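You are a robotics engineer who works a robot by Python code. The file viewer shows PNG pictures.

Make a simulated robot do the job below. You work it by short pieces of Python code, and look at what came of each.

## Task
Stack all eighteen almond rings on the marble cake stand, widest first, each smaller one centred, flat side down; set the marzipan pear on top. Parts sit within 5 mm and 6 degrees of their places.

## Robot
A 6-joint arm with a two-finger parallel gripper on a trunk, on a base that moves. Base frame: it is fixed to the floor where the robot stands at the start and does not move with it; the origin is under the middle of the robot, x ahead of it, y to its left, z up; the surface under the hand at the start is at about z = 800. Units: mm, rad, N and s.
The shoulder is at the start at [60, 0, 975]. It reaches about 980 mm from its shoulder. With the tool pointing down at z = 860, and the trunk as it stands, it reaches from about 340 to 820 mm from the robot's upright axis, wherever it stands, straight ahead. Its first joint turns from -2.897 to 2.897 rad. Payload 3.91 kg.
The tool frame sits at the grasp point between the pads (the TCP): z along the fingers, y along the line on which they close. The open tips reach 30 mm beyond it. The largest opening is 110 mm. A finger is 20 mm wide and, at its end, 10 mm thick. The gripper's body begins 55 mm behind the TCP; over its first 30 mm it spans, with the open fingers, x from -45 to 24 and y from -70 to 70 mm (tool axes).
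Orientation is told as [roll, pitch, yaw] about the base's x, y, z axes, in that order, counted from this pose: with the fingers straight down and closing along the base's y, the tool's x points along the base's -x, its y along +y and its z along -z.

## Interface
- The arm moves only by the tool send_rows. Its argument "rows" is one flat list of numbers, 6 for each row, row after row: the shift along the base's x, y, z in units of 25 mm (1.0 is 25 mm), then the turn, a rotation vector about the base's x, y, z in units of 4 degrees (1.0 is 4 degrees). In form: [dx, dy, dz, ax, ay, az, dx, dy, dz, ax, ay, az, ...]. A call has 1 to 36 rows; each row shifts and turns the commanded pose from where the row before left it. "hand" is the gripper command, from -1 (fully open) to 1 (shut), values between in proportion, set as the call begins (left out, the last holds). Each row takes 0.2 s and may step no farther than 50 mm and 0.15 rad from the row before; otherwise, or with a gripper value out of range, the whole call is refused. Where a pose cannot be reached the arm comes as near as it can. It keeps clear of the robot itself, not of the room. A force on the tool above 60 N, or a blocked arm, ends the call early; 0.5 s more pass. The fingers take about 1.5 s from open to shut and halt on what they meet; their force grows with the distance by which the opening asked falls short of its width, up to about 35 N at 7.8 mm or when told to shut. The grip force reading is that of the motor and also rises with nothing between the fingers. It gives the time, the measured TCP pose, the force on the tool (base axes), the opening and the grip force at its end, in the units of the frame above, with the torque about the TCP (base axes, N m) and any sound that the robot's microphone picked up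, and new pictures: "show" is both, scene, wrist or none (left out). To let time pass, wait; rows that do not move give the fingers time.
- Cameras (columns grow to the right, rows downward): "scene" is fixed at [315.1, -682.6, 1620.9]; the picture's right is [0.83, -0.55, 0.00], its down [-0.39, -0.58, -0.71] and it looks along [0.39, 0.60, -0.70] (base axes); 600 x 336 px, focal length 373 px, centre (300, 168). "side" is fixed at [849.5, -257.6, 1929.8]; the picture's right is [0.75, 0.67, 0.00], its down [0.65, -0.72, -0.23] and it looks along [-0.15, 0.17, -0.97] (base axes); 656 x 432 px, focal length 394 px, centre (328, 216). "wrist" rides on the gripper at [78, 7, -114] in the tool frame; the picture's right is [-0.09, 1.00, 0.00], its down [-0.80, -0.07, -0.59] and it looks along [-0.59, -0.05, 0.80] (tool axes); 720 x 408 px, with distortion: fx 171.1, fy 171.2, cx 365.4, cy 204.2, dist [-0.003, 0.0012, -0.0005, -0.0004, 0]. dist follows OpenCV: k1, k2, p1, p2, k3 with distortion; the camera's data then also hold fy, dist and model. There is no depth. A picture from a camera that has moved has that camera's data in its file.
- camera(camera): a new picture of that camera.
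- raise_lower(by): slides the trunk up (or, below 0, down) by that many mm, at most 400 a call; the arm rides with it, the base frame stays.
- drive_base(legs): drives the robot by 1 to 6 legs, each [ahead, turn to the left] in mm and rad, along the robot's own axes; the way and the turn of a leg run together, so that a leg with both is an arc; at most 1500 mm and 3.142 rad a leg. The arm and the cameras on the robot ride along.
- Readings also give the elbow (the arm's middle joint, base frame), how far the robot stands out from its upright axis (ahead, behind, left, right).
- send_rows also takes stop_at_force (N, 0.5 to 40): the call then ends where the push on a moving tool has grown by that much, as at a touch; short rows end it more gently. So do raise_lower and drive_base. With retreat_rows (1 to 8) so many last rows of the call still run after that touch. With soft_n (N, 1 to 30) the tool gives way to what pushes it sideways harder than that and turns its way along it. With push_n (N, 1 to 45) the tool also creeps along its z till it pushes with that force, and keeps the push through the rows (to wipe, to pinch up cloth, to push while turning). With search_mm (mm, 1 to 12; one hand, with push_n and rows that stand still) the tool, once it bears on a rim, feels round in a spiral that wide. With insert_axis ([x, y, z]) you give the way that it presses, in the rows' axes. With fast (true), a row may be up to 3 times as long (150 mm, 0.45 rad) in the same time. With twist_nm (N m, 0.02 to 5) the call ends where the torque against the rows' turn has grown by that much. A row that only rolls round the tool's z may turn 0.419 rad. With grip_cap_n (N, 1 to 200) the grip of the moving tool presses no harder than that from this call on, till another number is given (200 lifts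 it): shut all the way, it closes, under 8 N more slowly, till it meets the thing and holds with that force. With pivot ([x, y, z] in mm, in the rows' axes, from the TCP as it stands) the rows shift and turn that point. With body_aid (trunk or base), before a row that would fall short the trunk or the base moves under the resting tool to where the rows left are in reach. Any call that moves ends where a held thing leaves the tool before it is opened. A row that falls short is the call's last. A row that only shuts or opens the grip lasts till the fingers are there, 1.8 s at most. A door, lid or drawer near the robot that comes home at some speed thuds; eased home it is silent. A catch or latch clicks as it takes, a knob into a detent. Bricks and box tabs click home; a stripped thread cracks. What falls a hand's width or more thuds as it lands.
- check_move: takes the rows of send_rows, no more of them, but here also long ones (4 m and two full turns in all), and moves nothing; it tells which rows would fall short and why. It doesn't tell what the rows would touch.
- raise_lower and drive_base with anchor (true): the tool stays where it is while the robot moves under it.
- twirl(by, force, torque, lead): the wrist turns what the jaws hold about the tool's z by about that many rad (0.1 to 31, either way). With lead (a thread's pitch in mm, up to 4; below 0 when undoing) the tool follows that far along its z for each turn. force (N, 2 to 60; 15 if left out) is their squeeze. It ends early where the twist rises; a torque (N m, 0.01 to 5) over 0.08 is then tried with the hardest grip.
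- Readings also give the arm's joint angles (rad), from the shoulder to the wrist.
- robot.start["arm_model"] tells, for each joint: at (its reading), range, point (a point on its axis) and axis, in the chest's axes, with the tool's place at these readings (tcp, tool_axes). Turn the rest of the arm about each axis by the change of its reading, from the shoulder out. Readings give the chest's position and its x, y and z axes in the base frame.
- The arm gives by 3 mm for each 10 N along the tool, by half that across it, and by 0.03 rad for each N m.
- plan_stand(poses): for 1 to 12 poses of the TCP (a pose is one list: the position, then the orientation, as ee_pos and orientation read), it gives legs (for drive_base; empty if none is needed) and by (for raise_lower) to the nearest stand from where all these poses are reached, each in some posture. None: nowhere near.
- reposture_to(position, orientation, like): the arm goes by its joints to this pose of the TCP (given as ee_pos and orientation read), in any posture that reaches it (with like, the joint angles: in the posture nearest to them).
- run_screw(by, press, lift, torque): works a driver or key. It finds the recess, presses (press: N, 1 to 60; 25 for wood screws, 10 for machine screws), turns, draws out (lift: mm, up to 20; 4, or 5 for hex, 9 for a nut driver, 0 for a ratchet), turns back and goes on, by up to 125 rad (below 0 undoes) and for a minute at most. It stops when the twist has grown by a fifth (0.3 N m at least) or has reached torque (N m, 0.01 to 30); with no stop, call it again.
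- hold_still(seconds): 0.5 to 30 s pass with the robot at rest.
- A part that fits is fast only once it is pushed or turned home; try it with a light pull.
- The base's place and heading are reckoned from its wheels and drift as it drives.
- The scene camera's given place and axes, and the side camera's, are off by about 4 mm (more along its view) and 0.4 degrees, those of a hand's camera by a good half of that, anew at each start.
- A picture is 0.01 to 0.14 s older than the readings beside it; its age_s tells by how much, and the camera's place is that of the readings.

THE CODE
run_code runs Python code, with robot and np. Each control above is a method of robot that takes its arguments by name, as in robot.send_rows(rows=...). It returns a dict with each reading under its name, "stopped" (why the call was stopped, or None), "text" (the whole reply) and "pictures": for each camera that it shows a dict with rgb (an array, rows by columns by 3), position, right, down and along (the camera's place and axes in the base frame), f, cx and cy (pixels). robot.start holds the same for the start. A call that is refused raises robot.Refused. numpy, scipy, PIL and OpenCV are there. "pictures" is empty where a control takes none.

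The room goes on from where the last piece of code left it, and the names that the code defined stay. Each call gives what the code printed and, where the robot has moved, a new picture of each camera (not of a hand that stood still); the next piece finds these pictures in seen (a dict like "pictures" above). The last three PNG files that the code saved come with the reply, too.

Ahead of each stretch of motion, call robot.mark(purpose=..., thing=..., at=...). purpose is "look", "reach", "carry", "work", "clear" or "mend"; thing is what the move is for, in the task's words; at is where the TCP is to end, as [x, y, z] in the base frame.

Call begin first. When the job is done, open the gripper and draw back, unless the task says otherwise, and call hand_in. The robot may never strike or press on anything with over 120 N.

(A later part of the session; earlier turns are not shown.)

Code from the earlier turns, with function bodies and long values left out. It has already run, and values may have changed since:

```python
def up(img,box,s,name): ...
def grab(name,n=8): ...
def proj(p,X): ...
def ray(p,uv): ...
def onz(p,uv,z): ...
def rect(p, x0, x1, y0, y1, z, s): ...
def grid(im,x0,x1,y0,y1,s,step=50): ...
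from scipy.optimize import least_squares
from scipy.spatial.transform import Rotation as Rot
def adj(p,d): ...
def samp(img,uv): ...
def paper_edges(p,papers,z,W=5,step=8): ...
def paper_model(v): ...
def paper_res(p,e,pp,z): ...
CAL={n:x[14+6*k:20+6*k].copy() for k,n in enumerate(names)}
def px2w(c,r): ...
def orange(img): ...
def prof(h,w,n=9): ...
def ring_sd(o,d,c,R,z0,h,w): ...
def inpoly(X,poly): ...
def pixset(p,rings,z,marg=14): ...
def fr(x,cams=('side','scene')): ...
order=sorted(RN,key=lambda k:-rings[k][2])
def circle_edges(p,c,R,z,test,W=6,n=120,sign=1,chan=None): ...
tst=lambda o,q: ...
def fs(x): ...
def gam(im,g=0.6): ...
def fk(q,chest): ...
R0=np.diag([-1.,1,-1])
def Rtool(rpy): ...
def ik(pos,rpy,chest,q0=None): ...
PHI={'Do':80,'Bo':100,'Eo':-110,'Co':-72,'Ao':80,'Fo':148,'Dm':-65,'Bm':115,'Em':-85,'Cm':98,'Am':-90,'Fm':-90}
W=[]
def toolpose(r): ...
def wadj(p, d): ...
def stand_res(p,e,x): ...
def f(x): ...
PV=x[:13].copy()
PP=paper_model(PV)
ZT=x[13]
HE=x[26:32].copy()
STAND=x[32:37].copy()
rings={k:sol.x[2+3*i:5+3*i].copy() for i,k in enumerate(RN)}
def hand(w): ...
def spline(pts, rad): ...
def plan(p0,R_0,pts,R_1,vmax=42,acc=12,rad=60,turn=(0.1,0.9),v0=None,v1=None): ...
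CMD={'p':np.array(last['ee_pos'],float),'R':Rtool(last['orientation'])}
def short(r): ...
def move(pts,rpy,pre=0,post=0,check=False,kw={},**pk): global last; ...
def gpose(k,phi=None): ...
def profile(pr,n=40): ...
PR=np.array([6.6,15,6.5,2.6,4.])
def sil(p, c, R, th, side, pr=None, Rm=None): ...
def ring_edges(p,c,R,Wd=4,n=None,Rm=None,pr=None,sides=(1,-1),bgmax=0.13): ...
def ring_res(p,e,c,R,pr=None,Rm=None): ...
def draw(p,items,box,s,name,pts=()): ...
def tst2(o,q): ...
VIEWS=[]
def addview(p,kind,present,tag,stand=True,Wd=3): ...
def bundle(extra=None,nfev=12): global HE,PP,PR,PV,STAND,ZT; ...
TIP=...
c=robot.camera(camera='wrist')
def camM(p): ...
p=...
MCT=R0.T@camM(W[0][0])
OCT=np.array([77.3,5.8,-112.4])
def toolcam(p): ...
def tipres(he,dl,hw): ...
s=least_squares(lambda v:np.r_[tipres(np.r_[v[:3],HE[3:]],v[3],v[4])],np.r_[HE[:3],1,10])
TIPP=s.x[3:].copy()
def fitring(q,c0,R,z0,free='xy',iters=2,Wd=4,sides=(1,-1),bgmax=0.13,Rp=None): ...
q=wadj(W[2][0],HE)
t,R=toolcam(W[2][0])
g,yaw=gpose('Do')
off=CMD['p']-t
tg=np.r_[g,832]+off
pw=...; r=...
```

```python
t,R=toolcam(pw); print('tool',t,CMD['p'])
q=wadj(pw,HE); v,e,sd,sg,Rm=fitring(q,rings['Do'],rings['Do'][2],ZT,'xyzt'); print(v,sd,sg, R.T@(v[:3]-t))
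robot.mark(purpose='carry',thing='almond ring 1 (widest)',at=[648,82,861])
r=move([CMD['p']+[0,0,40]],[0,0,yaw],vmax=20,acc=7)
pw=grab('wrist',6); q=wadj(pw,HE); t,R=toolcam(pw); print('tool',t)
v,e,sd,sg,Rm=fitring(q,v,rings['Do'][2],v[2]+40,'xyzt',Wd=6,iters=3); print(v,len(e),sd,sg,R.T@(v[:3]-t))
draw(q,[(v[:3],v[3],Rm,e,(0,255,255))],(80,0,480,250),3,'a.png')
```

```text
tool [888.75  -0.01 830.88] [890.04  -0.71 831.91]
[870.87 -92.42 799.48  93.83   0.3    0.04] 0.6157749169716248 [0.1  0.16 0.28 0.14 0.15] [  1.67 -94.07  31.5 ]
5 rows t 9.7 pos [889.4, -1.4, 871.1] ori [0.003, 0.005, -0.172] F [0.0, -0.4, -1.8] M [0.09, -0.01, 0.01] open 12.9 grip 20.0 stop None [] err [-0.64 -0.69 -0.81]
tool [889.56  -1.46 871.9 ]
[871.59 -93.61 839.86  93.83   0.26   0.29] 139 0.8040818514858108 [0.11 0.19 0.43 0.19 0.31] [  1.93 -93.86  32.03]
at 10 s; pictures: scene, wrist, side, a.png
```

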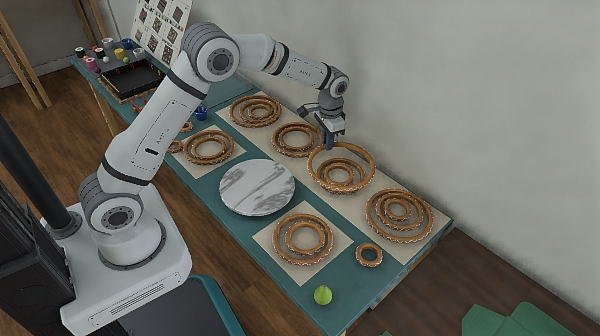

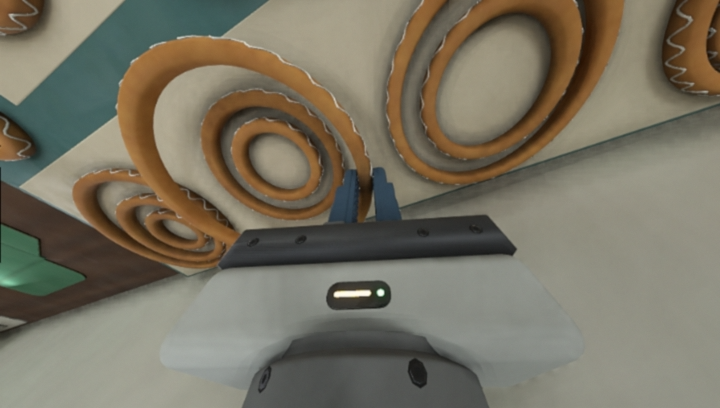

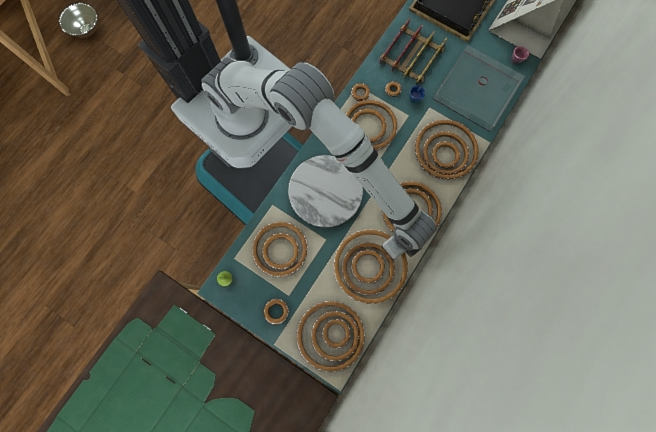

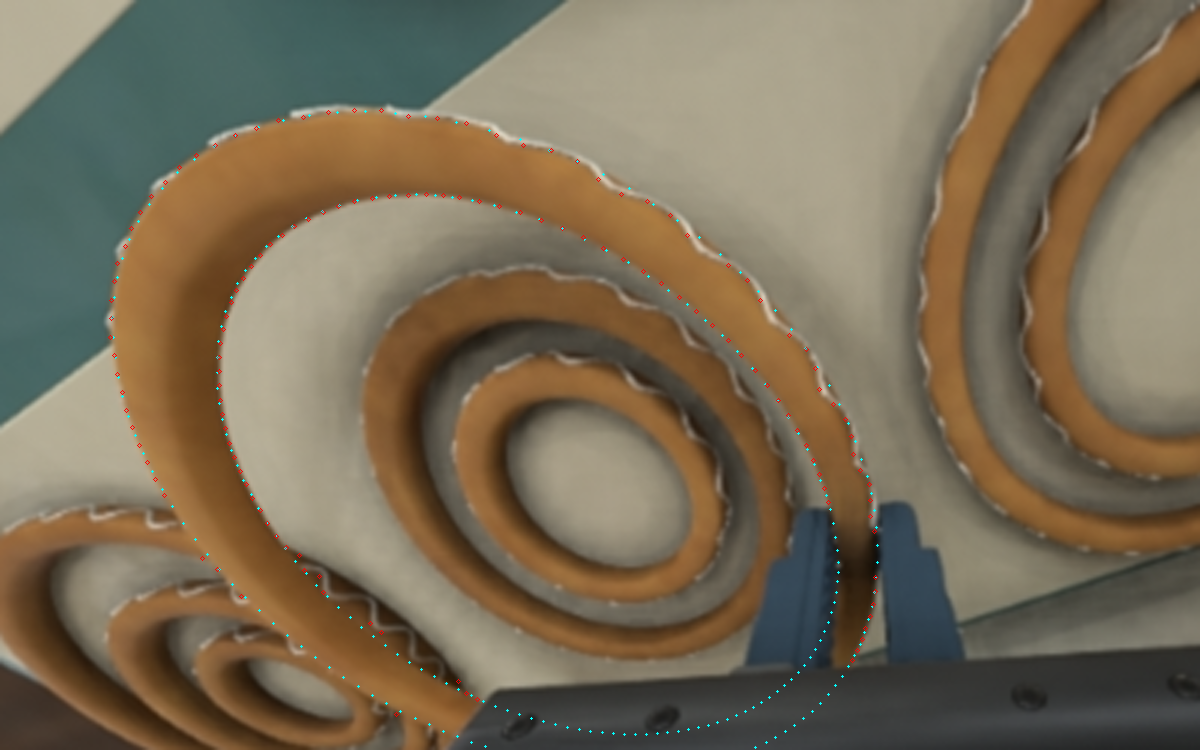

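```python
INH=R.T@(v[:3]-t)
def tcp_for(c,yaw,inh): return np.array(c,float)-Rtool([0,0,yaw])@inh
yaw=-0.1
tg=tcp_for([STAND[0],STAND[1],STAND[3]+13],yaw,INH); print(tg)
mid=(CMD['p']+tg)/2; mid[2]=915
r=move([mid,tg],[0,0,yaw],rad=150,vmax=42,acc=12)
pw=grab('wrist',8); W.append((pw,r)); q=wadj(pw,HE); t,R=toolcam(pw); print('tool',t)
c=t+R@INH
v,e,sd,sg,Rm=fitring(q,c,rings['Do'][2],c[2],'xyzt',Wd=4,iters=2); print(v,len(e),sd,sg,R.T@(v[:3]-t))
se=circle_edges(q,STAND,STAND[2],STAND[3],tst2,W=4); print(len(se))
s2=least_squares(lambda y:stand_res(q,se,np.r_[y[:2],STAND[2],y[2],STAND[4]]),[STAND[0],STAND[1],STAND[3]],loss='soft_l1',f_scale=.5); print(s2.x,np.std(s2.fun),STAND)
draw(q,[(v[:3],v[3],Rm,e,(0,255,255))],(60,0,480,250),3,'a.png',se[:,1:])
```

```text
[642.83  83.19 874.32]
10 rows t 12.1 pos [641.2, 82.0, 873.3] ori [0.0, -0.003, -0.102] F [0.0, -0.8, -0.1] M [0.05, -0.01, 0.0] open 12.9 grip 20.1 stop None [] err [-1.63 -1.19 -1.02]
tool [642.14  81.66 874.4 ]
[630.8  -11.56 843.13  93.83   0.26  -0.36] 149 0.6166248342152072 [0.08 0.14 0.26 0.15 0.14] [  1.86 -93.81  31.49]
31
[632.37 -10.86 828.99] 0.07624941769337813 [631.54 -10.01 107.86 829.29   8.85]
at 12 s; pictures: scene, wrist, side, a.png
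```

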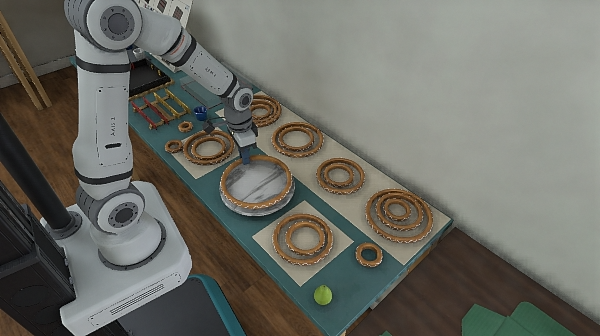

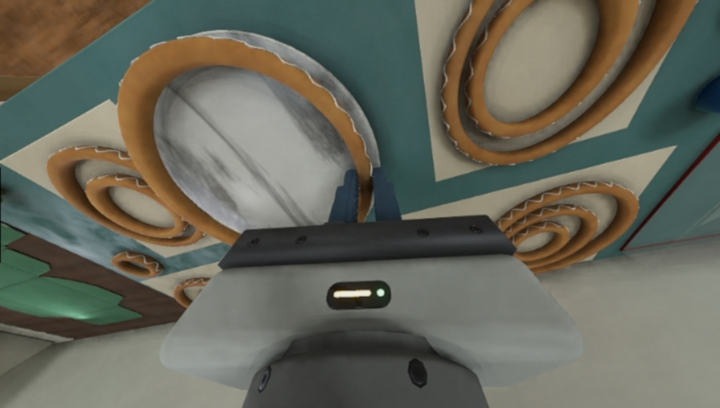

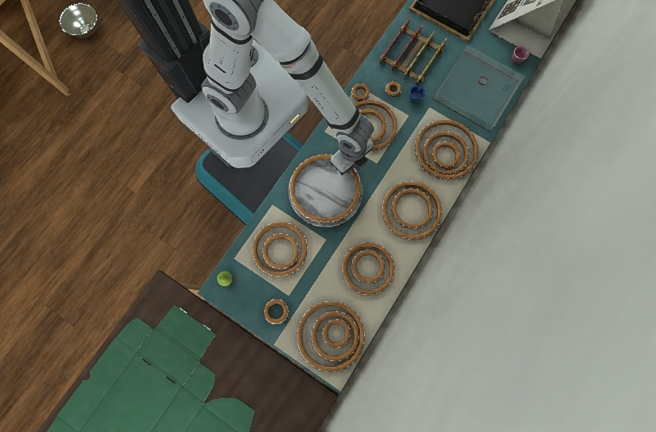

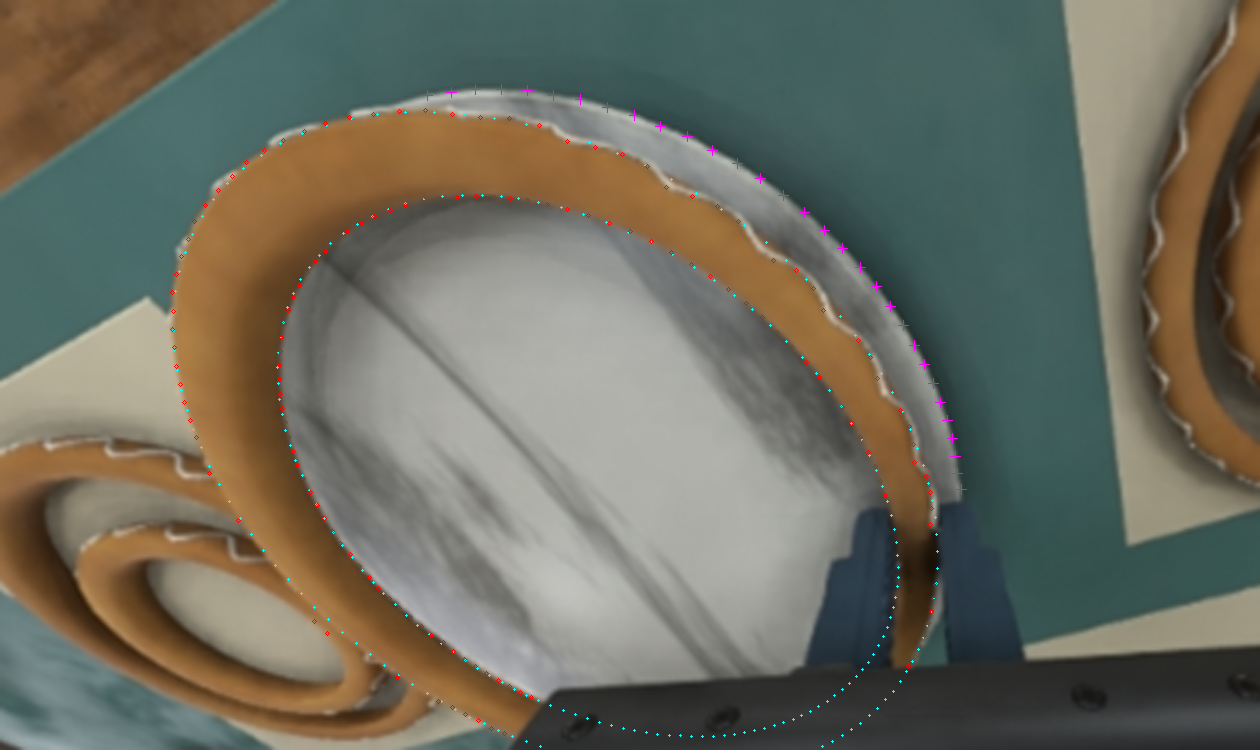

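```python
d=np.r_[s2.x[:2]-v[:2],s2.x[2]-v[2]-0.6]; print(d)
tg=CMD['p']+d
robot.mark(purpose='carry',thing='almond ring 1 (widest)',at=tg.tolist())
r=move([[tg[0],tg[1],tg[2]+8],tg],[0,0,yaw],rad=4,vmax=5,acc=2,v0=4,v1=1.5,kw=dict(stop_at_force=5))
pw=grab('wrist',6); q=wadj(pw,HE); t,R=toolcam(pw); print('tool',t)
c=t+R@INH
v,e,sd,sg,Rm=fitring(q,c,rings['Do'][2],c[2],'xyzt',Wd=4,iters=2); print(v,len(e),sd,sg,R.T@(v[:3]-t))
se=circle_edges(q,STAND,STAND[2],STAND[3],tst2,W=4)
s2=least_squares(lambda y:stand_res(q,se,np.r_[y[:2],STAND[2],y[2],STAND[4]]),[STAND[0],STAND[1],STAND[3]],loss='soft_l1',f_scale=.5); print(len(se),s2.x,np.std(s2.fun))
if abs(v[2]-s2.x[2])<1.5:
    robot.mark(purpose='clear',thing='almond ring 1 (widest)',at=(tg+[0,0,30]).tolist())
    r=robot.send_rows(rows=[0]*6,hand=hand(24)); print(short(r)); last=r
    pw=grab('wrist',6); q=wadj(pw,HE); t,R=toolcam(pw); print('tool',t)
    v,e,sd,sg,Rm=fitring(q,v,rings['Do'][2],v[2],'xyzt',Wd=4,iters=2); print(v,len(e),sd,sg)
    se=circle_edges(q,STAND,STAND[2],STAND[3],tst2,W=4)
    s2=least_squares(lambda y:stand_res(q,se,np.r_[y[:2],STAND[2],y[2],STAND[4]]),[STAND[0],STAND[1],STAND[3]],loss='soft_l1',f_scale=.5); print(len(se),s2.x,np.std(s2.fun))
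draw(q,[(v[:3],v[3],Rm,e,(0,255,255))],(60,0,480,250),3,'a.png',se[:,1:])
```

```text
[  1.57   0.69 -14.73]
5 rows t 13.9 pos [642.7, 83.6, 860.5] ori [-0.002, 0.003, -0.1] F [-0.2, -0.4, 1.0] M [0.02, 0.06, 0.01] open 12.9 grip 19.7 stop stopped in row 5: the force on the tool changed by as much as was asked; the commanded pose now lies on the row's line, as far along as the tool got [] err [-1.7  -0.28  0.91]
tool [642.76  82.98 861.83]
[631.35 -10.39 830.66  93.83   0.21  -0.15] 148 0.5561592189300015 [0.08 0.13 0.23 0.13 0.13] [  1.92 -93.93  31.5 ]
40 [631.63 -11.11 829.67] 0.09347946363773608
t 14.4 pos [642.8, 83.7, 860.3] ori [-0.002, 0.003, -0.098] F [-0.9, 0.2, -0.3] M [-0.01, 0.02, 0.01] open 23.8 grip 0.0 stop None []
tool [642.84  83.11 861.62]
[631.33 -10.36 830.53  93.83   0.14  -0.11] 166 0.5667202309687502 [0.07 0.1  0.21 0.12 0.13]
41 [631.63 -11.04 829.66] 0.07998568956703772
at 14 s; pictures: scene, wrist, side, a.png
```

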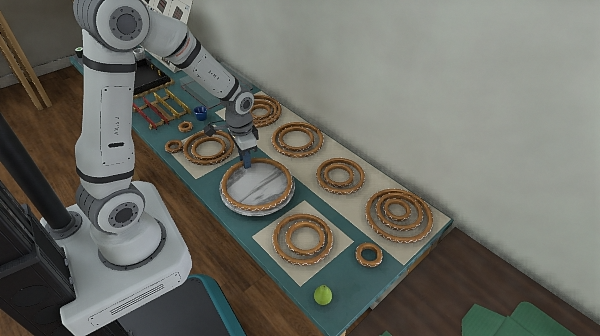

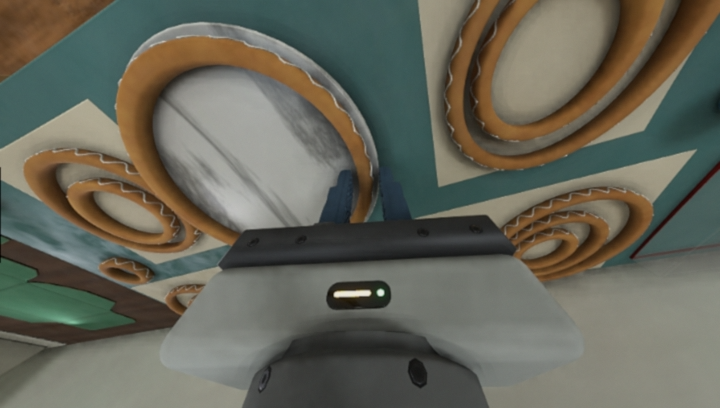

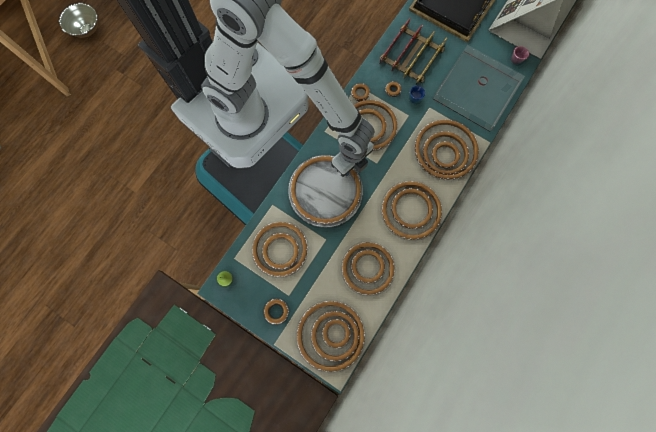

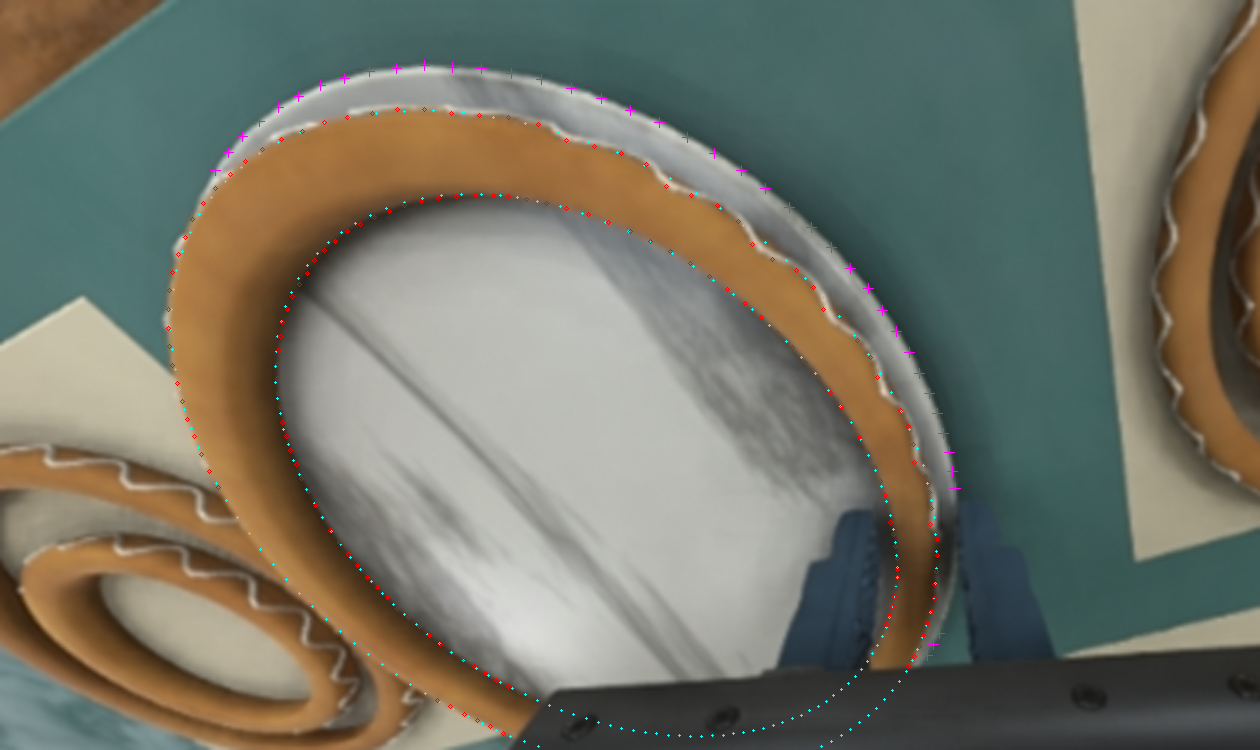

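```python
left=[k for k in order if k!='Do']
import inspect
addview(W[3][0],'wrist',['Ao','Am','Fo','Fm'],'w3'); addview(pw,'wrist',['Ao','Am','Fo','Fm'],'w4')
def bundle(extra=None,nfev=10):
    global PV,PP,ZT,HE,STAND,PR
    ks=sorted({k for v in VIEWS for k in v['re']}); wv=[v for v in VIEWS if v['kind']=='wrist']
    x0=np.r_[PV,ZT,CAL['side'],CAL['scene'],HE,STAND,PR,np.concatenate([rings[k] for k in ks]),np.concatenate([v.get('dd',np.zeros(6)) for v in wv])]
    o=42+3*len(ks); cache={}
    def f(x):
        pp=paper_model(x[:13]); z=x[13]; st=x[32:37]; pr=x[37:42]; r=[]; j=0
        for vi,v in enumerate(VIEWS):
            if v['kind']=='wrist':
                dd=x[o+6*j:o+6+6*j]; j+=1; q=adj(wadj(v['p'],x[26:32]),dd); key=(x[26:32].tobytes(),dd.tobytes())
                r+=[dd[:3]/(np.array([4,4,.7]) if v['tag']=='w0' else .6),dd[3:]/(np.array([.06,.06,.3]) if v['tag']=='w0' else .06)]
            else:
                d=x[14:20] if v['kind']=='side' else x[20:26]; q=adj(v['p'],d); r+=[d[:3]/4,d[3:]/.4]
            if len(v['pe']): r.append(paper_res(q,v['pe'],pp,z)/.4)
            if len(v['se']): r.append(stand_res(q,v['se'],st)/.5)
            for k,e in v['re'].items():
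                c=x[42+3*ks.index(k):45+3*ks.index(k)]; kk=(vi,k,key,c.tobytes(),z,pr.tobytes())
                if kk not in cache: cache[kk]=ring_res(q,e,np.r_[c[:2],z],c[2],pr)/1.0
                r.append(cache[kk])
        r+=[x[26:29]/2,x[29:32]/.25,[(z-800)/10,(x[11]-106)/5],(pr-[6.6,15,6.5,2.6,4])/[2,3,1.5,.7,1],tipres(x[26:32],*TIPP)/0.4]
        return np.concatenate(r)
    sol=least_squares(f,x0,loss='soft_l1',max_nfev=nfev,x_scale='jac'); x=sol.x
    PV=x[:13].copy(); PP=paper_model(PV); ZT=x[13]; CAL['side']=x[14:20].copy(); CAL['scene']=x[20:26].copy(); HE=x[26:32].copy(); STAND=x[32:37].copy(); PR=x[37:42].copy()
    for i,k in enumerate(ks): rings[k]=x[42+3*i:45+3*i].copy()
    for j,v in enumerate(wv): v['dd']=x[o+6*j:o+6+6*j].copy(); print(v['tag'],v['dd'])
    print('ZT',ZT,'\nHE',HE,'\nSTAND',STAND,'\nPR',PR,np.std(sol.fun))
bundle()
def locate(p,verbose=True):
    q=wadj(p,HE); pe=paper_edges(q,PP,ZT,W=5,step=6); se=circle_edges(q,STAND,STAND[2],STAND[3],tst2,W=4)
    def g(d):
        a=adj(q,d); r=[d[:3]/.7,d[3:]/.06]
        if len(pe): r.append(paper_res(a,pe,PP,ZT)/.5)
        if len(se): r.append(stand_res(a,se,STAND)/.4)
        return np.concatenate(r)
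    s=least_squares(g,np.zeros(6),loss='soft_l1'); a=adj(q,s.x)
    t,R=toolcam(p); Rd=Rot.from_rotvec(np.radians(s.x[3:])).as_matrix()
    t=a['position']+Rd@(t-q['position']); R=Rd@R
    if verbose: print('  locate',len(pe),len(se),s.x,'tool',t,'cmd-tool',CMD['p']-t)
    return a,t,R
def look(n=6):
    global pw,q,t,R
    pw=grab('wrist',n); q,t,R=locate(pw); return q
def to_pregrasp(k,no,ztop,zh=864,yaw=None,g=None,w=23,via=None):
    if g is None: g,yaw=gpose(k)
    p0=CMD['p']; zs=max(ztop+30+22,p0[2]+28)
    pts=[[p0[0],p0[1],zs+14]]+(via or [])+[[g[0],g[1],max(zh+45,min(zs+14,zh+120))],[g[0],g[1],zh]]
    robot.mark(purpose='reach',thing='almond ring %d'%no,at=[float(g[0]),float(g[1]),832.])
    return move(pts,[0,0,yaw],rad=[22]+[80]*len(via or [])+[60],vmax=46,acc=13,turn=(0.15,0.88),kw=dict(hand=hand(w)))
look()
PHI['Bo']=105
r=to_pregrasp('Bo',2,846,w=24)
look()
it=[]
for k in('Bo','Bm'):
    v,e,sd,sg,Rm=fitring(q,rings[k],rings[k][2],ZT,'xyR'); print(k,v,len(e),sd,rings[k]); it.append((v[:3],v[3],Rm,e,(0,255,255)))
g,yaw=gpose('Bo')
tips=[proj(q,np.r_[g,ZT]+Rtool([0,0,yaw])@np.array([xx,yy,0])) for xx in(10,-10) for yy in(-22,-12,12,22)]
draw(q,it,(140,10,500,240),3,'a.png',tips)
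```

```text
w0 [ 4.81  0.88 -0.39 -0.04 -0.03 -0.01]
w1 [ 0.16 -0.48  0.38 -0.01  0.02 -0.02]
w2 [-0.01 -0.09 -0.09 -0.   -0.03 -0.01]
w3 [-0.67  0.22  0.52  0.04  0.    0.02]
w4 [ 0.1   0.44 -0.32  0.01  0.03  0.02]
ZT 800.4148494430641 
HE [ 0.98  2.32  1.18 -0.1  -0.01 -0.04] 
STAND [631.88 -10.54 107.84 829.53   8.71] 
PR [ 6.01 13.79  6.98  2.7   5.08] 0.4680453702117846
  locate 178 40 [ 0.04  0.44 -0.42  0.01  0.01  0.02] tool [642.87  83.59 861.19] cmd-tool [-0.17  0.01 -0.69]
14 rows t 17.7 pos [795.4, 422.5, 861.9] ori [-0.002, 0.0, 0.261] F [-0.2, -0.8, -0.1] M [0.03, 0.0, 0.01] open 23.8 grip 0.1 stop None [] err [ 2.22 -1.44 -2.1 ]
  locate 60 0 [ 0.75  0.13 -0.09 -0.01 -0.02 -0.06] tool [794.81 423.12 863.29] cmd-tool [-1.63  0.82  0.71]
Bo [814.65 337.19 800.41  89.09   0.     0.  ] 166 0.40753814420672346 [816.34 337.53  89.46]
Bm [821.11 325.3  800.41  62.46   0.     0.  ] 121 0.7847557237509268 [823.11 324.42  63.2 ]
at 18 s; pictures: scene, wrist, side, a.png
```

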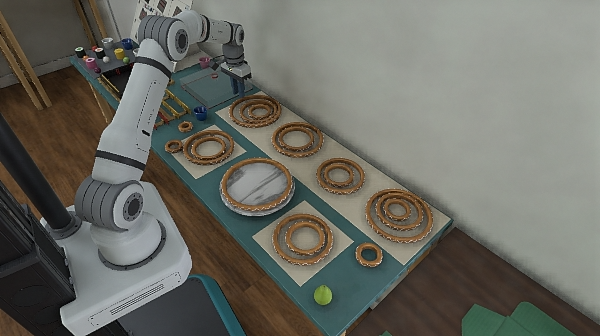

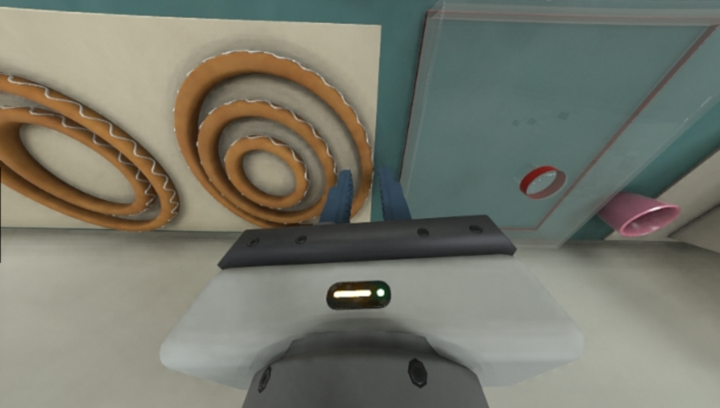

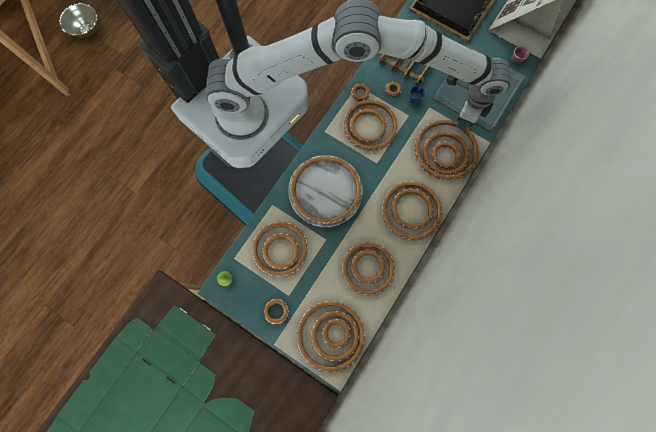

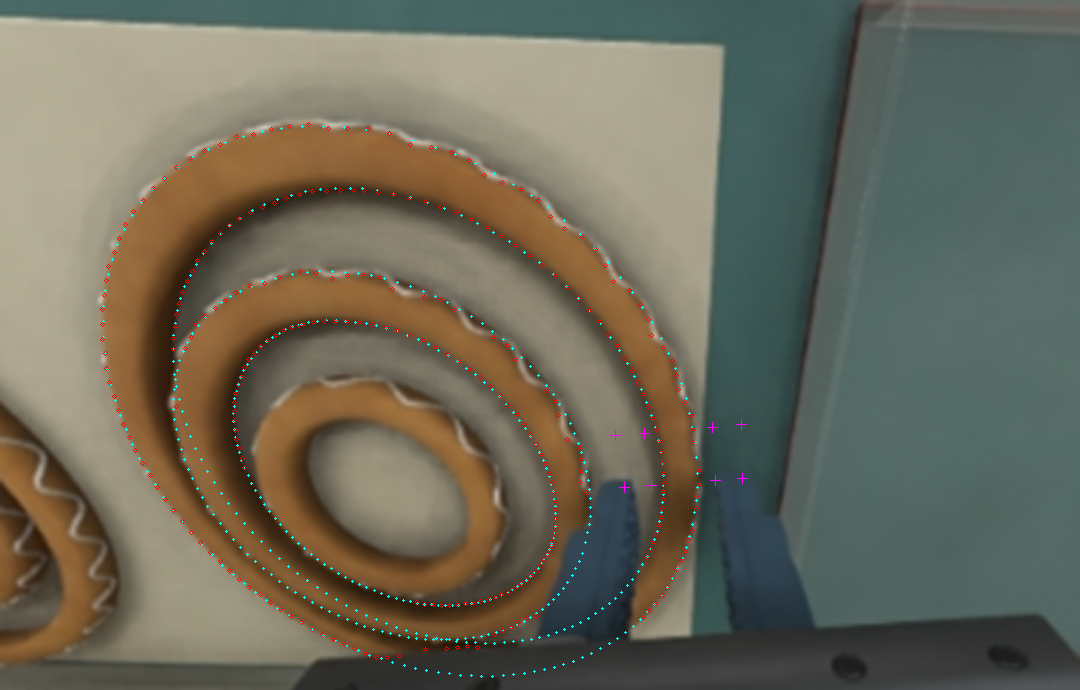

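```python
RNOM={k:93.7-4.5*i for i,k in enumerate(order)}
placed=[('Do',np.array([631.4,-10.0,830.3]))]; RH=15.0
def ztop(): return placed[-1][1][2]+RH
def stack_dist(X):
    # distance of points to the stand with its stack (as solid discs)
    r=np.hypot(X[...,0]-STAND[0],X[...,1]-STAND[1]); d=np.hypot(np.maximum(r-108,0),np.maximum(X[...,2]-830.3,0))
    for k,c in placed: d=np.minimum(d,np.hypot(np.maximum(r-RNOM[k]-7,0),np.maximum(X[...,2]-c[2]-RH,0)))
    return d
def box(x,y,z,n=5): return np.stack(np.meshgrid(np.linspace(*x,n),np.linspace(*y,n+2),np.linspace(*z,3)),-1).reshape(-1,3)
BODY=np.vstack([box((-45,24),(-70,70),(-85,-55)),box((-45,45),(-75,75),(-200,-85)),box((45,110),(-35,45),(-150,-98))])
def clearance(pts,rpy,w,inh=None,Rr=None,**pk):
    R1=Rtool(rpy); rows,P=plan(CMD['p'],CMD['R'],pts,R1,**pk); Rc=CMD['R']; Rs=[Rc]
    for rw in rows: Rc=Rot.from_rotvec(np.radians(rw[3:]*4)).as_matrix()@Rc; Rs.append(Rc)
    fing=np.vstack([box((-10,10),(w/2,w/2+10),(10,30),2),box((-10,10),(-w/2-10,-w/2),(10,30),2),box((-10,10),(w/2,w/2+17),(-55,10),2),box((-10,10),(-w/2-17,-w/2),(-55,10),2)])
    th=np.linspace(0,6.283,36); out=[]
    for p,Rc in zip(P,Rs):
        B=p+BODY@Rc.T; F=p+fing@Rc.T; o=[stack_dist(B).min(),stack_dist(F).min(),960-(B[:,0]*np.cos(PV[0])+B[:,1]*np.sin(PV[0])).max()]
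        if inh is not None:
            X=p+(inh+np.stack([(Rr+7)*np.cos(th),(Rr+7)*np.sin(th),0*th],1))@Rc.T; o+=[stack_dist(X).min(),X[:,2].min()]
        out.append(o)
    return np.array(out),P
def descend_grip(k,no,g,yaw,zg=832.2,cap=20):
    global last,INH,INR
    tg=CMD['p']+np.r_[g,zg]-t; print('  step',tg-CMD['p'])
    robot.mark(purpose='reach',thing='almond ring %d'%no,at=tg.tolist())
    r=move([[tg[0],tg[1],tg[2]+20],tg],[0,0,yaw],rad=8,vmax=10,acc=5,kw=dict(stop_at_force=6))
    if r['stopped']: return False
    r=robot.send_rows(rows=[0]*6,hand=1,grip_cap_n=cap); print(short(r)); last=r
    look()
    v,e,sd,sg,Rm=fitring(q,rings[k],rings[k][2],ZT,'xy'); INH=R.T@(v[:3]-t); print('  held',v,len(e),sd,'INH',INH)
    return r['stopped'] is None and len(e)>30 and sd<1.2
def carry(k,no,yaw,via=None,gap=12):
    tg=tcp_for([STAND[0],STAND[1],ztop()+gap],yaw,INH); p0=CMD['p']; zc=tg[2]+28
    z1=max(p0[2]+62,min(zc,p0[2]+0.8*(zc-p0[2])))
    pts=[[p0[0],p0[1],z1]]+(via or [])+[[tg[0],tg[1],zc],tg]; pk=dict(rad=[min(z1-p0[2]-26,70)]+[70]*len(via or [])+[30],vmax=42,acc=11,turn=(0.2,0.85))
    cl,P=clearance(pts,[0,0,yaw],last['opening'],INH,RNOM[k],**pk); print('  clear body,finger,wall,ring',cl.min(0)[:4],'ring:',np.round(cl[:,3]))
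    if cl[:,0].min()<12 or cl[:,1].min()<10 or cl[:,3].min()<gap-1.5 or cl[:,2].min()<0: print('NOT MOVED'); return False
    robot.mark(purpose='carry',thing='almond ring %d'%no,at=(tg-[0,0,gap]).tolist())
    r=move(pts,[0,0,yaw],**pk); return r['stopped'] is None
def hovercheck(k,name='a.png'):
    global HV
    look(8); c=t+R@INH
    v,e,sd,sg,Rm=fitring(q,c,rings[k][2],c[2],'xyzt',Wd=2.5,iters=1); print('  pred',c,'fit',v,len(e),round(sd,2),sg)
    HV=c
    Rm=R@Rtool([0,0,0]).T; Rm=Rot.from_rotvec(np.r_[Rot.from_matrix(Rm).as_rotvec()[:2]*0,0]).as_matrix()
    kk,cc=placed[-1]; u=proj(q,c); x0=int(np.clip(u[0]-170,0,720-360))
    draw(q,[(c,rings[k][2],Rm,e,(0,255,255)),(cc,rings[kk][2],None,None,(0,255,0))],(x0,0,x0+360,240),3,name)
k='Bo'; v,e,sd,sg,Rm=fitring(q,rings[k],rings[k][2],ZT,'xyR'); rings[k]=v[[0,1,3]]
g,yaw=gpose(k)
if descend_grip(k,2,g,yaw):
    yaw=0.0
    if carry(k,2,yaw): hovercheck(k)
```

```text
step [ -3.22   0.12 -31.09]
6 rows t 19.4 pos [790.5, 423.5, 833.3] ori [-0.002, 0.0, 0.261] F [0.7, 0.3, 0.5] M [0.01, 0.03, -0.01] open 23.8 grip 0.0 stop None [] err [ 0.54 -0.56  0.39]
t 20.6 pos [792.6, 422.9, 832.0] ori [-0.002, 0.002, 0.261] F [0.4, 0.5, 0.0] M [0.07, -0.01, 0.01] open 13.2 grip 18.4 stop None []
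  locate 37 0 [ 0.48  0.61 -0.07  0.01 -0.01  0.  ] tool [791.51 424.23 832.23] cmd-tool [-1.55 -0.16  0.68]
  held [813.75 337.92 800.41  89.09   0.     0.  ] 129 0.5718534258321636 INH [  0.54 -89.01  32.15]
  clear body,finger,wall,ring [99.15 14.15 63.48 12.  ] ring: [189. 189. 189. 185. 159. 120.  83.  47.  32.  34.  35.  37.  39.  32.  17.  12.]
15 rows t 24.0 pos [633.9, 77.2, 889.3] ori [0.0, 0.003, 0.0] F [0.4, -0.1, -1.0] M [0.1, 0.0, -0.02] open 13.1 grip 18.3 stop None [] err [ 1.47 -1.27 -0.15]
  locate 220 38 [ 1.22 -0.4   0.2  -0.06  0.04  0.04] tool [634.6   77.86 890.92] cmd-tool [-2.17  0.61 -1.47]
  pred [634.   -11.17 858.84] fit [633.83 -11.27 858.21  89.09  -0.1    0.42] 116 0.81 [0.1  0.23 0.38 0.25 0.22]
at 24 s; pictures: scene, wrist, side, a.png
```

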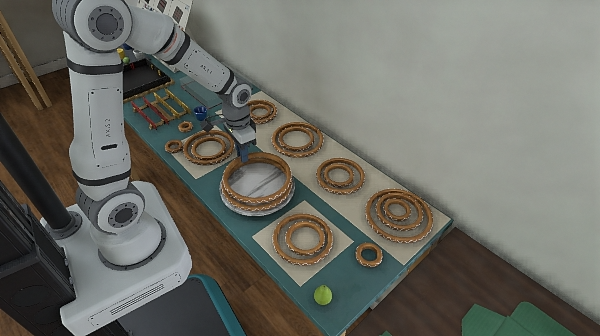

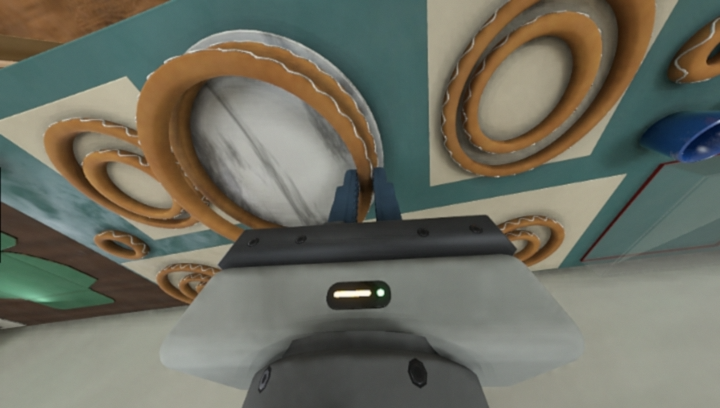

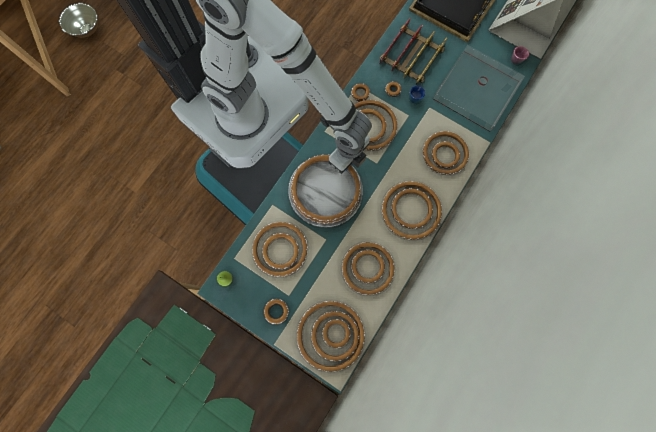

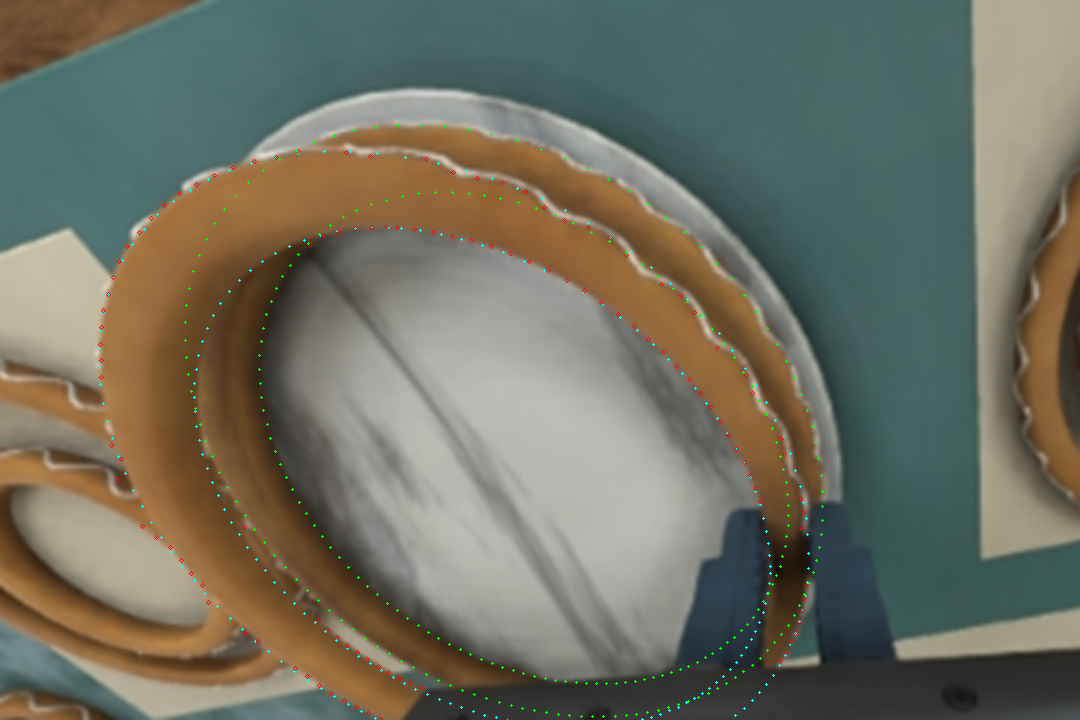

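```python
AX=np.array([631.7,-10.3])
def look(n=6):
    global pw,q,t,R
    pw=grab('wrist',n); q,t,R=locate(pw); CMD['p']=t.copy(); return q
def place(k,no,yaw,wopen=24,over=1.6,name='b.png',force=3.5):
    global last
    c=t+R@INH; CMD['p']=t.copy()
    tg=t+np.r_[AX-c[:2],ztop()-over-c[2]]
    robot.mark(purpose='carry',thing='almond ring %d'%no,at=tg.tolist())
    r=move([[tg[0],tg[1],tg[2]+8.5],tg],[0,0,yaw],rad=3,vmax=5,acc=1.2,v0=4.5,v1=1.2,kw=dict(stop_at_force=force))
    look(); c=t+R@INH; print('  set at',c,'expected z',ztop())
    if abs(c[2]-ztop())>2.2 or np.linalg.norm(c[:2]-AX)>2.2: print('NOT RELEASED'); return False
    return release(k,no,wopen,name)
def release(k,no,wopen=24,name='b.png'):
    global last
    c=t+R@INH
    robot.mark(purpose='clear',thing='almond ring %d'%no,at=(t+[0,0,30]).tolist())
    r=robot.send_rows(rows=[0]*6,hand=hand(wopen)); print(short(r)); last=r
    look(8)
    v,e,sd,sg,Rm=fitring(q,c,rings[k][2],c[2],'xyz',Wd=2.5,iters=2); print('  lies at',v,len(e),round(sd,2),sg)
    placed.append((k,(v[:3]+c)/2)); left.remove(k)
    u=proj(q,c); x0=int(np.clip(u[0]-170,0,720-360))
    draw(q,[(np.r_[AX,c[2]],rings[k][2],None,e,(0,255,255))],(x0,0,x0+360,240),3,name)
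    return True
place('Bo',2,yaw)
```

```text
5 rows t 25.3 pos [630.9, 79.0, 875.4] ori [-0.002, 0.001, 0.0] F [-0.2, 0.0, -0.1] M [-0.02, -0.04, 0.0] open 13.1 grip 18.5 stop None [] err [-1.4   0.27 -0.38]
  locate 203 37 [ 0.11  0.41  0.07 -0.05  0.02  0.05] tool [631.55  79.76 876.31] cmd-tool [ 0.76 -1.03 -0.54]
  set at [630.88  -9.36 844.49] expected z 845.3
t 26.1 pos [631.0, 79.0, 875.2] ori [-0.002, 0.001, 0.0] F [0.6, 0.4, -0.6] M [-0.01, 0.0, -0.01] open 24.5 grip 0.1 stop None []
  locate 201 42 [ 0.18  0.49 -0.   -0.06  0.02  0.04] tool [631.62  79.81 876.05] cmd-tool [-0.08 -0.04  0.26]
  lies at [630.88  -9.56 844.24  89.09   0.     0.  ] 117 0.7 [0.08 0.14 0.2 ]
at 26 s; pictures: scene, wrist, side, b.png
```

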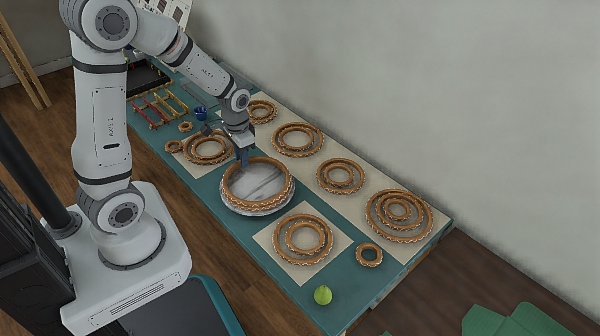

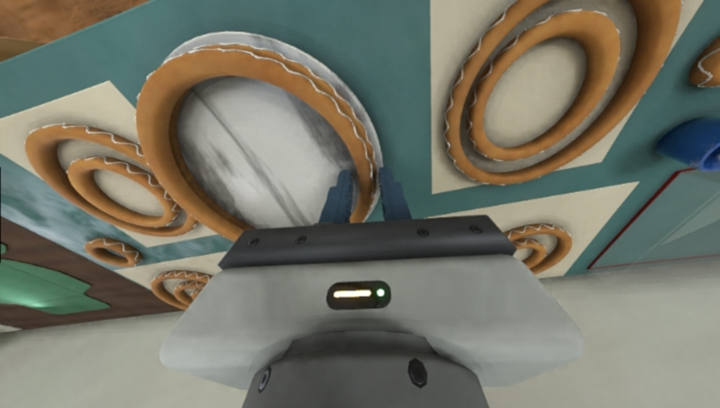

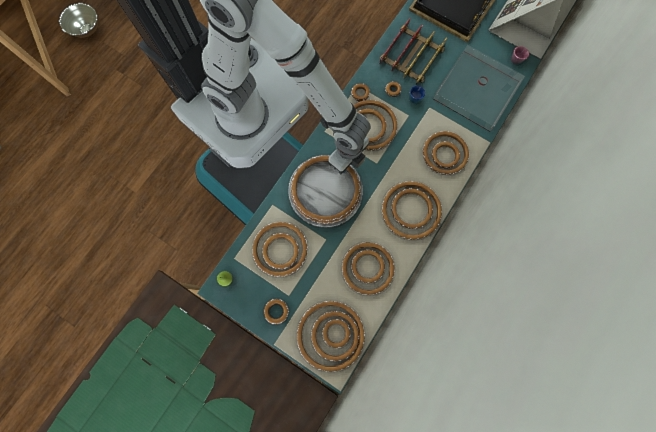

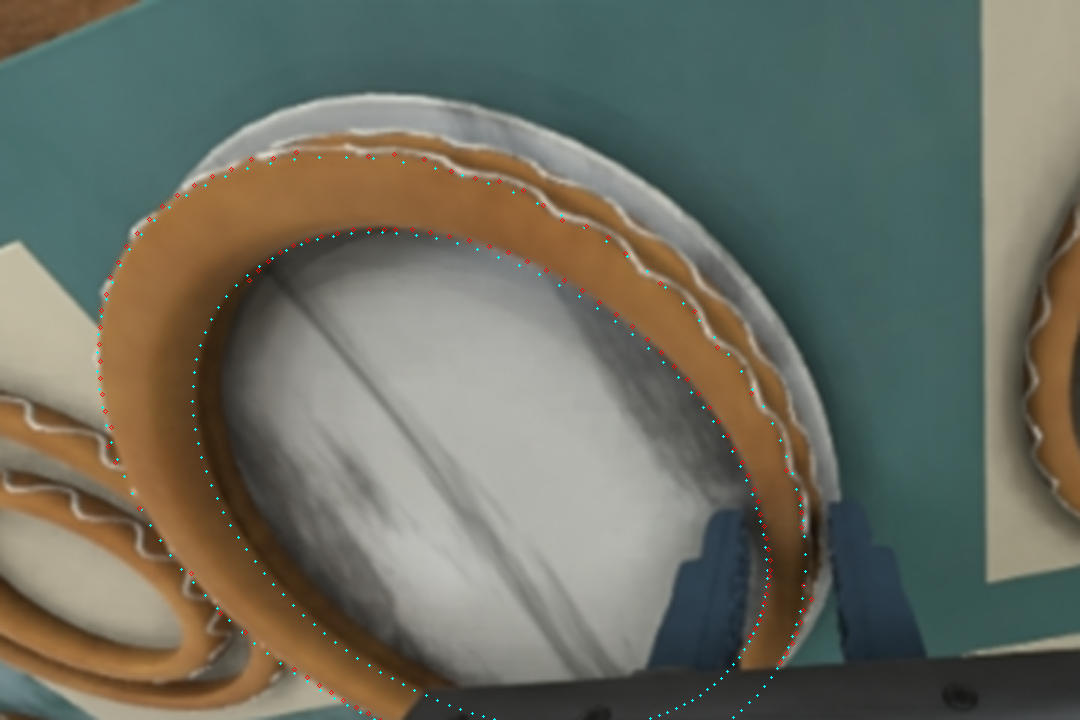

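```python
RH=14.0
def to_pregrasp(k,no,zh=864,yaw=None,g=None,w=24,via=None,zend=None,thing=None):
    if g is None: g,yaw=gpose(k)
    p0=CMD['p']; zs=max(ztop()+30+36,p0[2]+42)
    pts=[[p0[0],p0[1],zs]]+(via or [])+[[g[0],g[1],zend or max(zh+45,min(zs,zh+120))],[g[0],g[1],zh]]
    pk=dict(rad=[22]+[80]*len(via or [])+[60],vmax=46,acc=13,turn=(0.15,0.88))
    cl,P=clearance(pts,[0,0,yaw],w,**pk); print('  clear body,wall',cl.min(0)[[0,2]],'fingers',np.round(cl[:,1]))
    if cl[:,0].min()<12 or cl[3:,1].min()<12 or cl[:,2].min()<0: print('NOT MOVED'); return False
    robot.mark(purpose='reach',thing=thing or 'almond ring %d'%no,at=[float(g[0]),float(g[1]),832.])
    r=move(pts,[0,0,yaw],kw=dict(hand=hand(w)),**pk); return r['stopped'] is None
def measure_pick(k,inner=None,w=24,name='c.png'):
    look(); it=[]; ok=True
    for kk in [k]+([inner] if inner else []):
        v,e,sd,sg,Rm=fitring(q,rings[kk],rings[kk][2],ZT,'xyR'); print('  ',kk,v[[0,1,3]],len(e),round(sd,2),'was',rings[kk],'nom',RNOM[kk]); it.append((v[:3],v[3],Rm,e,(0,255,255)))
        if np.linalg.norm(v[:2]-rings[kk][:2])>4.5 or len(e)<40 or sd>1.2: ok=False
        else: rings[kk]=v[[0,1,3]]
    if k in PHI:
        g,yaw=gpose(k)
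        if inner:
            a=np.radians(PHI[k]); f=g-np.array([np.cos(a),np.sin(a)])*(w/2+10); m=np.linalg.norm(f-rings[inner][:2])-rings[inner][2]-6.8; print('   finger to inner ring',round(m,1)); ok&=m>1.5
    u=proj(q,np.r_[rings[k][:2],ZT]); x0=int(np.clip(u[0]-170,0,720-360))
    draw(q,it,(x0,0,x0+360,240),2,name)
    return ok
def fetch(k,no,inner,pyaw,w=24,via1=None,via2=None,zend=None):
    global yaw
    if not to_pregrasp(k,no,w=w,via=via1,zend=zend): return False
    if not measure_pick(k,inner,w): print('CHECK'); return False
    g,yaw=gpose(k)
    if not descend_grip(k,no,g,yaw): print('CHECK GRIP'); return False
    yaw=pyaw
    if not carry(k,no,yaw,via=via2): return False
    hovercheck(k); return True
fetch('Eo',3,'Em',0.0)
```

```text
clear body,wall [72.69 66.77] fingers [  0.   0.  15.  36.  36.  36.  36.  38.  64. 102. 143. 184. 226. 269. 308. 320. 319. 318.]
17 rows t 30.0 pos [882.1, -384.4, 862.7] ori [-0.001, -0.001, -0.344] F [0.5, 0.5, -0.4] M [-0.01, 0.02, -0.01] open 24.5 grip 0.1 stop None [] err [-1.03 -0.04 -1.3 ]
  locate 34 0 [-0.48  0.45 -0.16  0.01  0.01 -0.  ] tool [ 881.07 -384.3   862.8 ] cmd-tool [ 2.06 -0.05  1.2 ]
   Eo [ 911.7  -304.67   84.84] 166 0.45 was [ 912.15 -304.62   84.85] nom 84.7
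   Em [ 921.22 -297.09   58.06] 119 0.62 was [ 921.33 -297.37   57.83] nom 57.7
   finger to inner ring 8.6
  step [  1.62  -0.08 -30.6 ]
5 rows t 32.0 pos [883.9, -385.8, 831.9] ori [-0.001, -0.001, -0.344] F [0.2, -0.1, 0.2] M [-0.01, 0.0, -0.01] open 24.5 grip 0.0 stop None [] err [ 1.21 -1.41 -0.3 ]
t 33.0 pos [883.8, -385.6, 831.9] ori [-0.002, 0.001, -0.344] F [0.1, 0.1, -1.7] M [-0.05, -0.01, 0.01] open 11.7 grip 19.5 stop None []
  locate 10 0 [ 0.01 -0.05  0.03 -0.    0.    0.  ] tool [ 884.86 -383.95  833.53] cmd-tool [-2.17 -0.44 -1.33]
  held [ 908.25 -301.91  800.41   84.84    0.      0.  ] 145 0.6715583498501291 INH [ 5.88 85.2  32.89]
  clear body,finger,wall,ring [99.89 14.89 65.   12.  ] ring: [202. 202. 202. 200. 179. 140. 102.  61.  32.  32.  34.  37.  38.  32.  17.  12.]
15 rows t 36.4 pos [636.8, -97.4, 901.4] ori [0.001, 0.0, -0.002] F [0.0, -0.5, -0.2] M [-0.11, -0.06, 0.0] open 11.6 grip 19.5 stop None [] err [-0.96 -1.66 -1.85]
  locate 156 26 [ 0.71  1.43  0.15 -0.03 -0.12 -0.05] tool [637.82 -96.44 901.89] cmd-tool [-0.06  0.7   1.36]
  pred [632.39 -11.28 868.8 ] fit [632.47 -12.1  870.08  84.84  -0.1    0.06] 125 0.54 [0.06 0.13 0.25 0.18 0.13]
at 36 s; pictures: scene, wrist, side, c.png, a.png
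```

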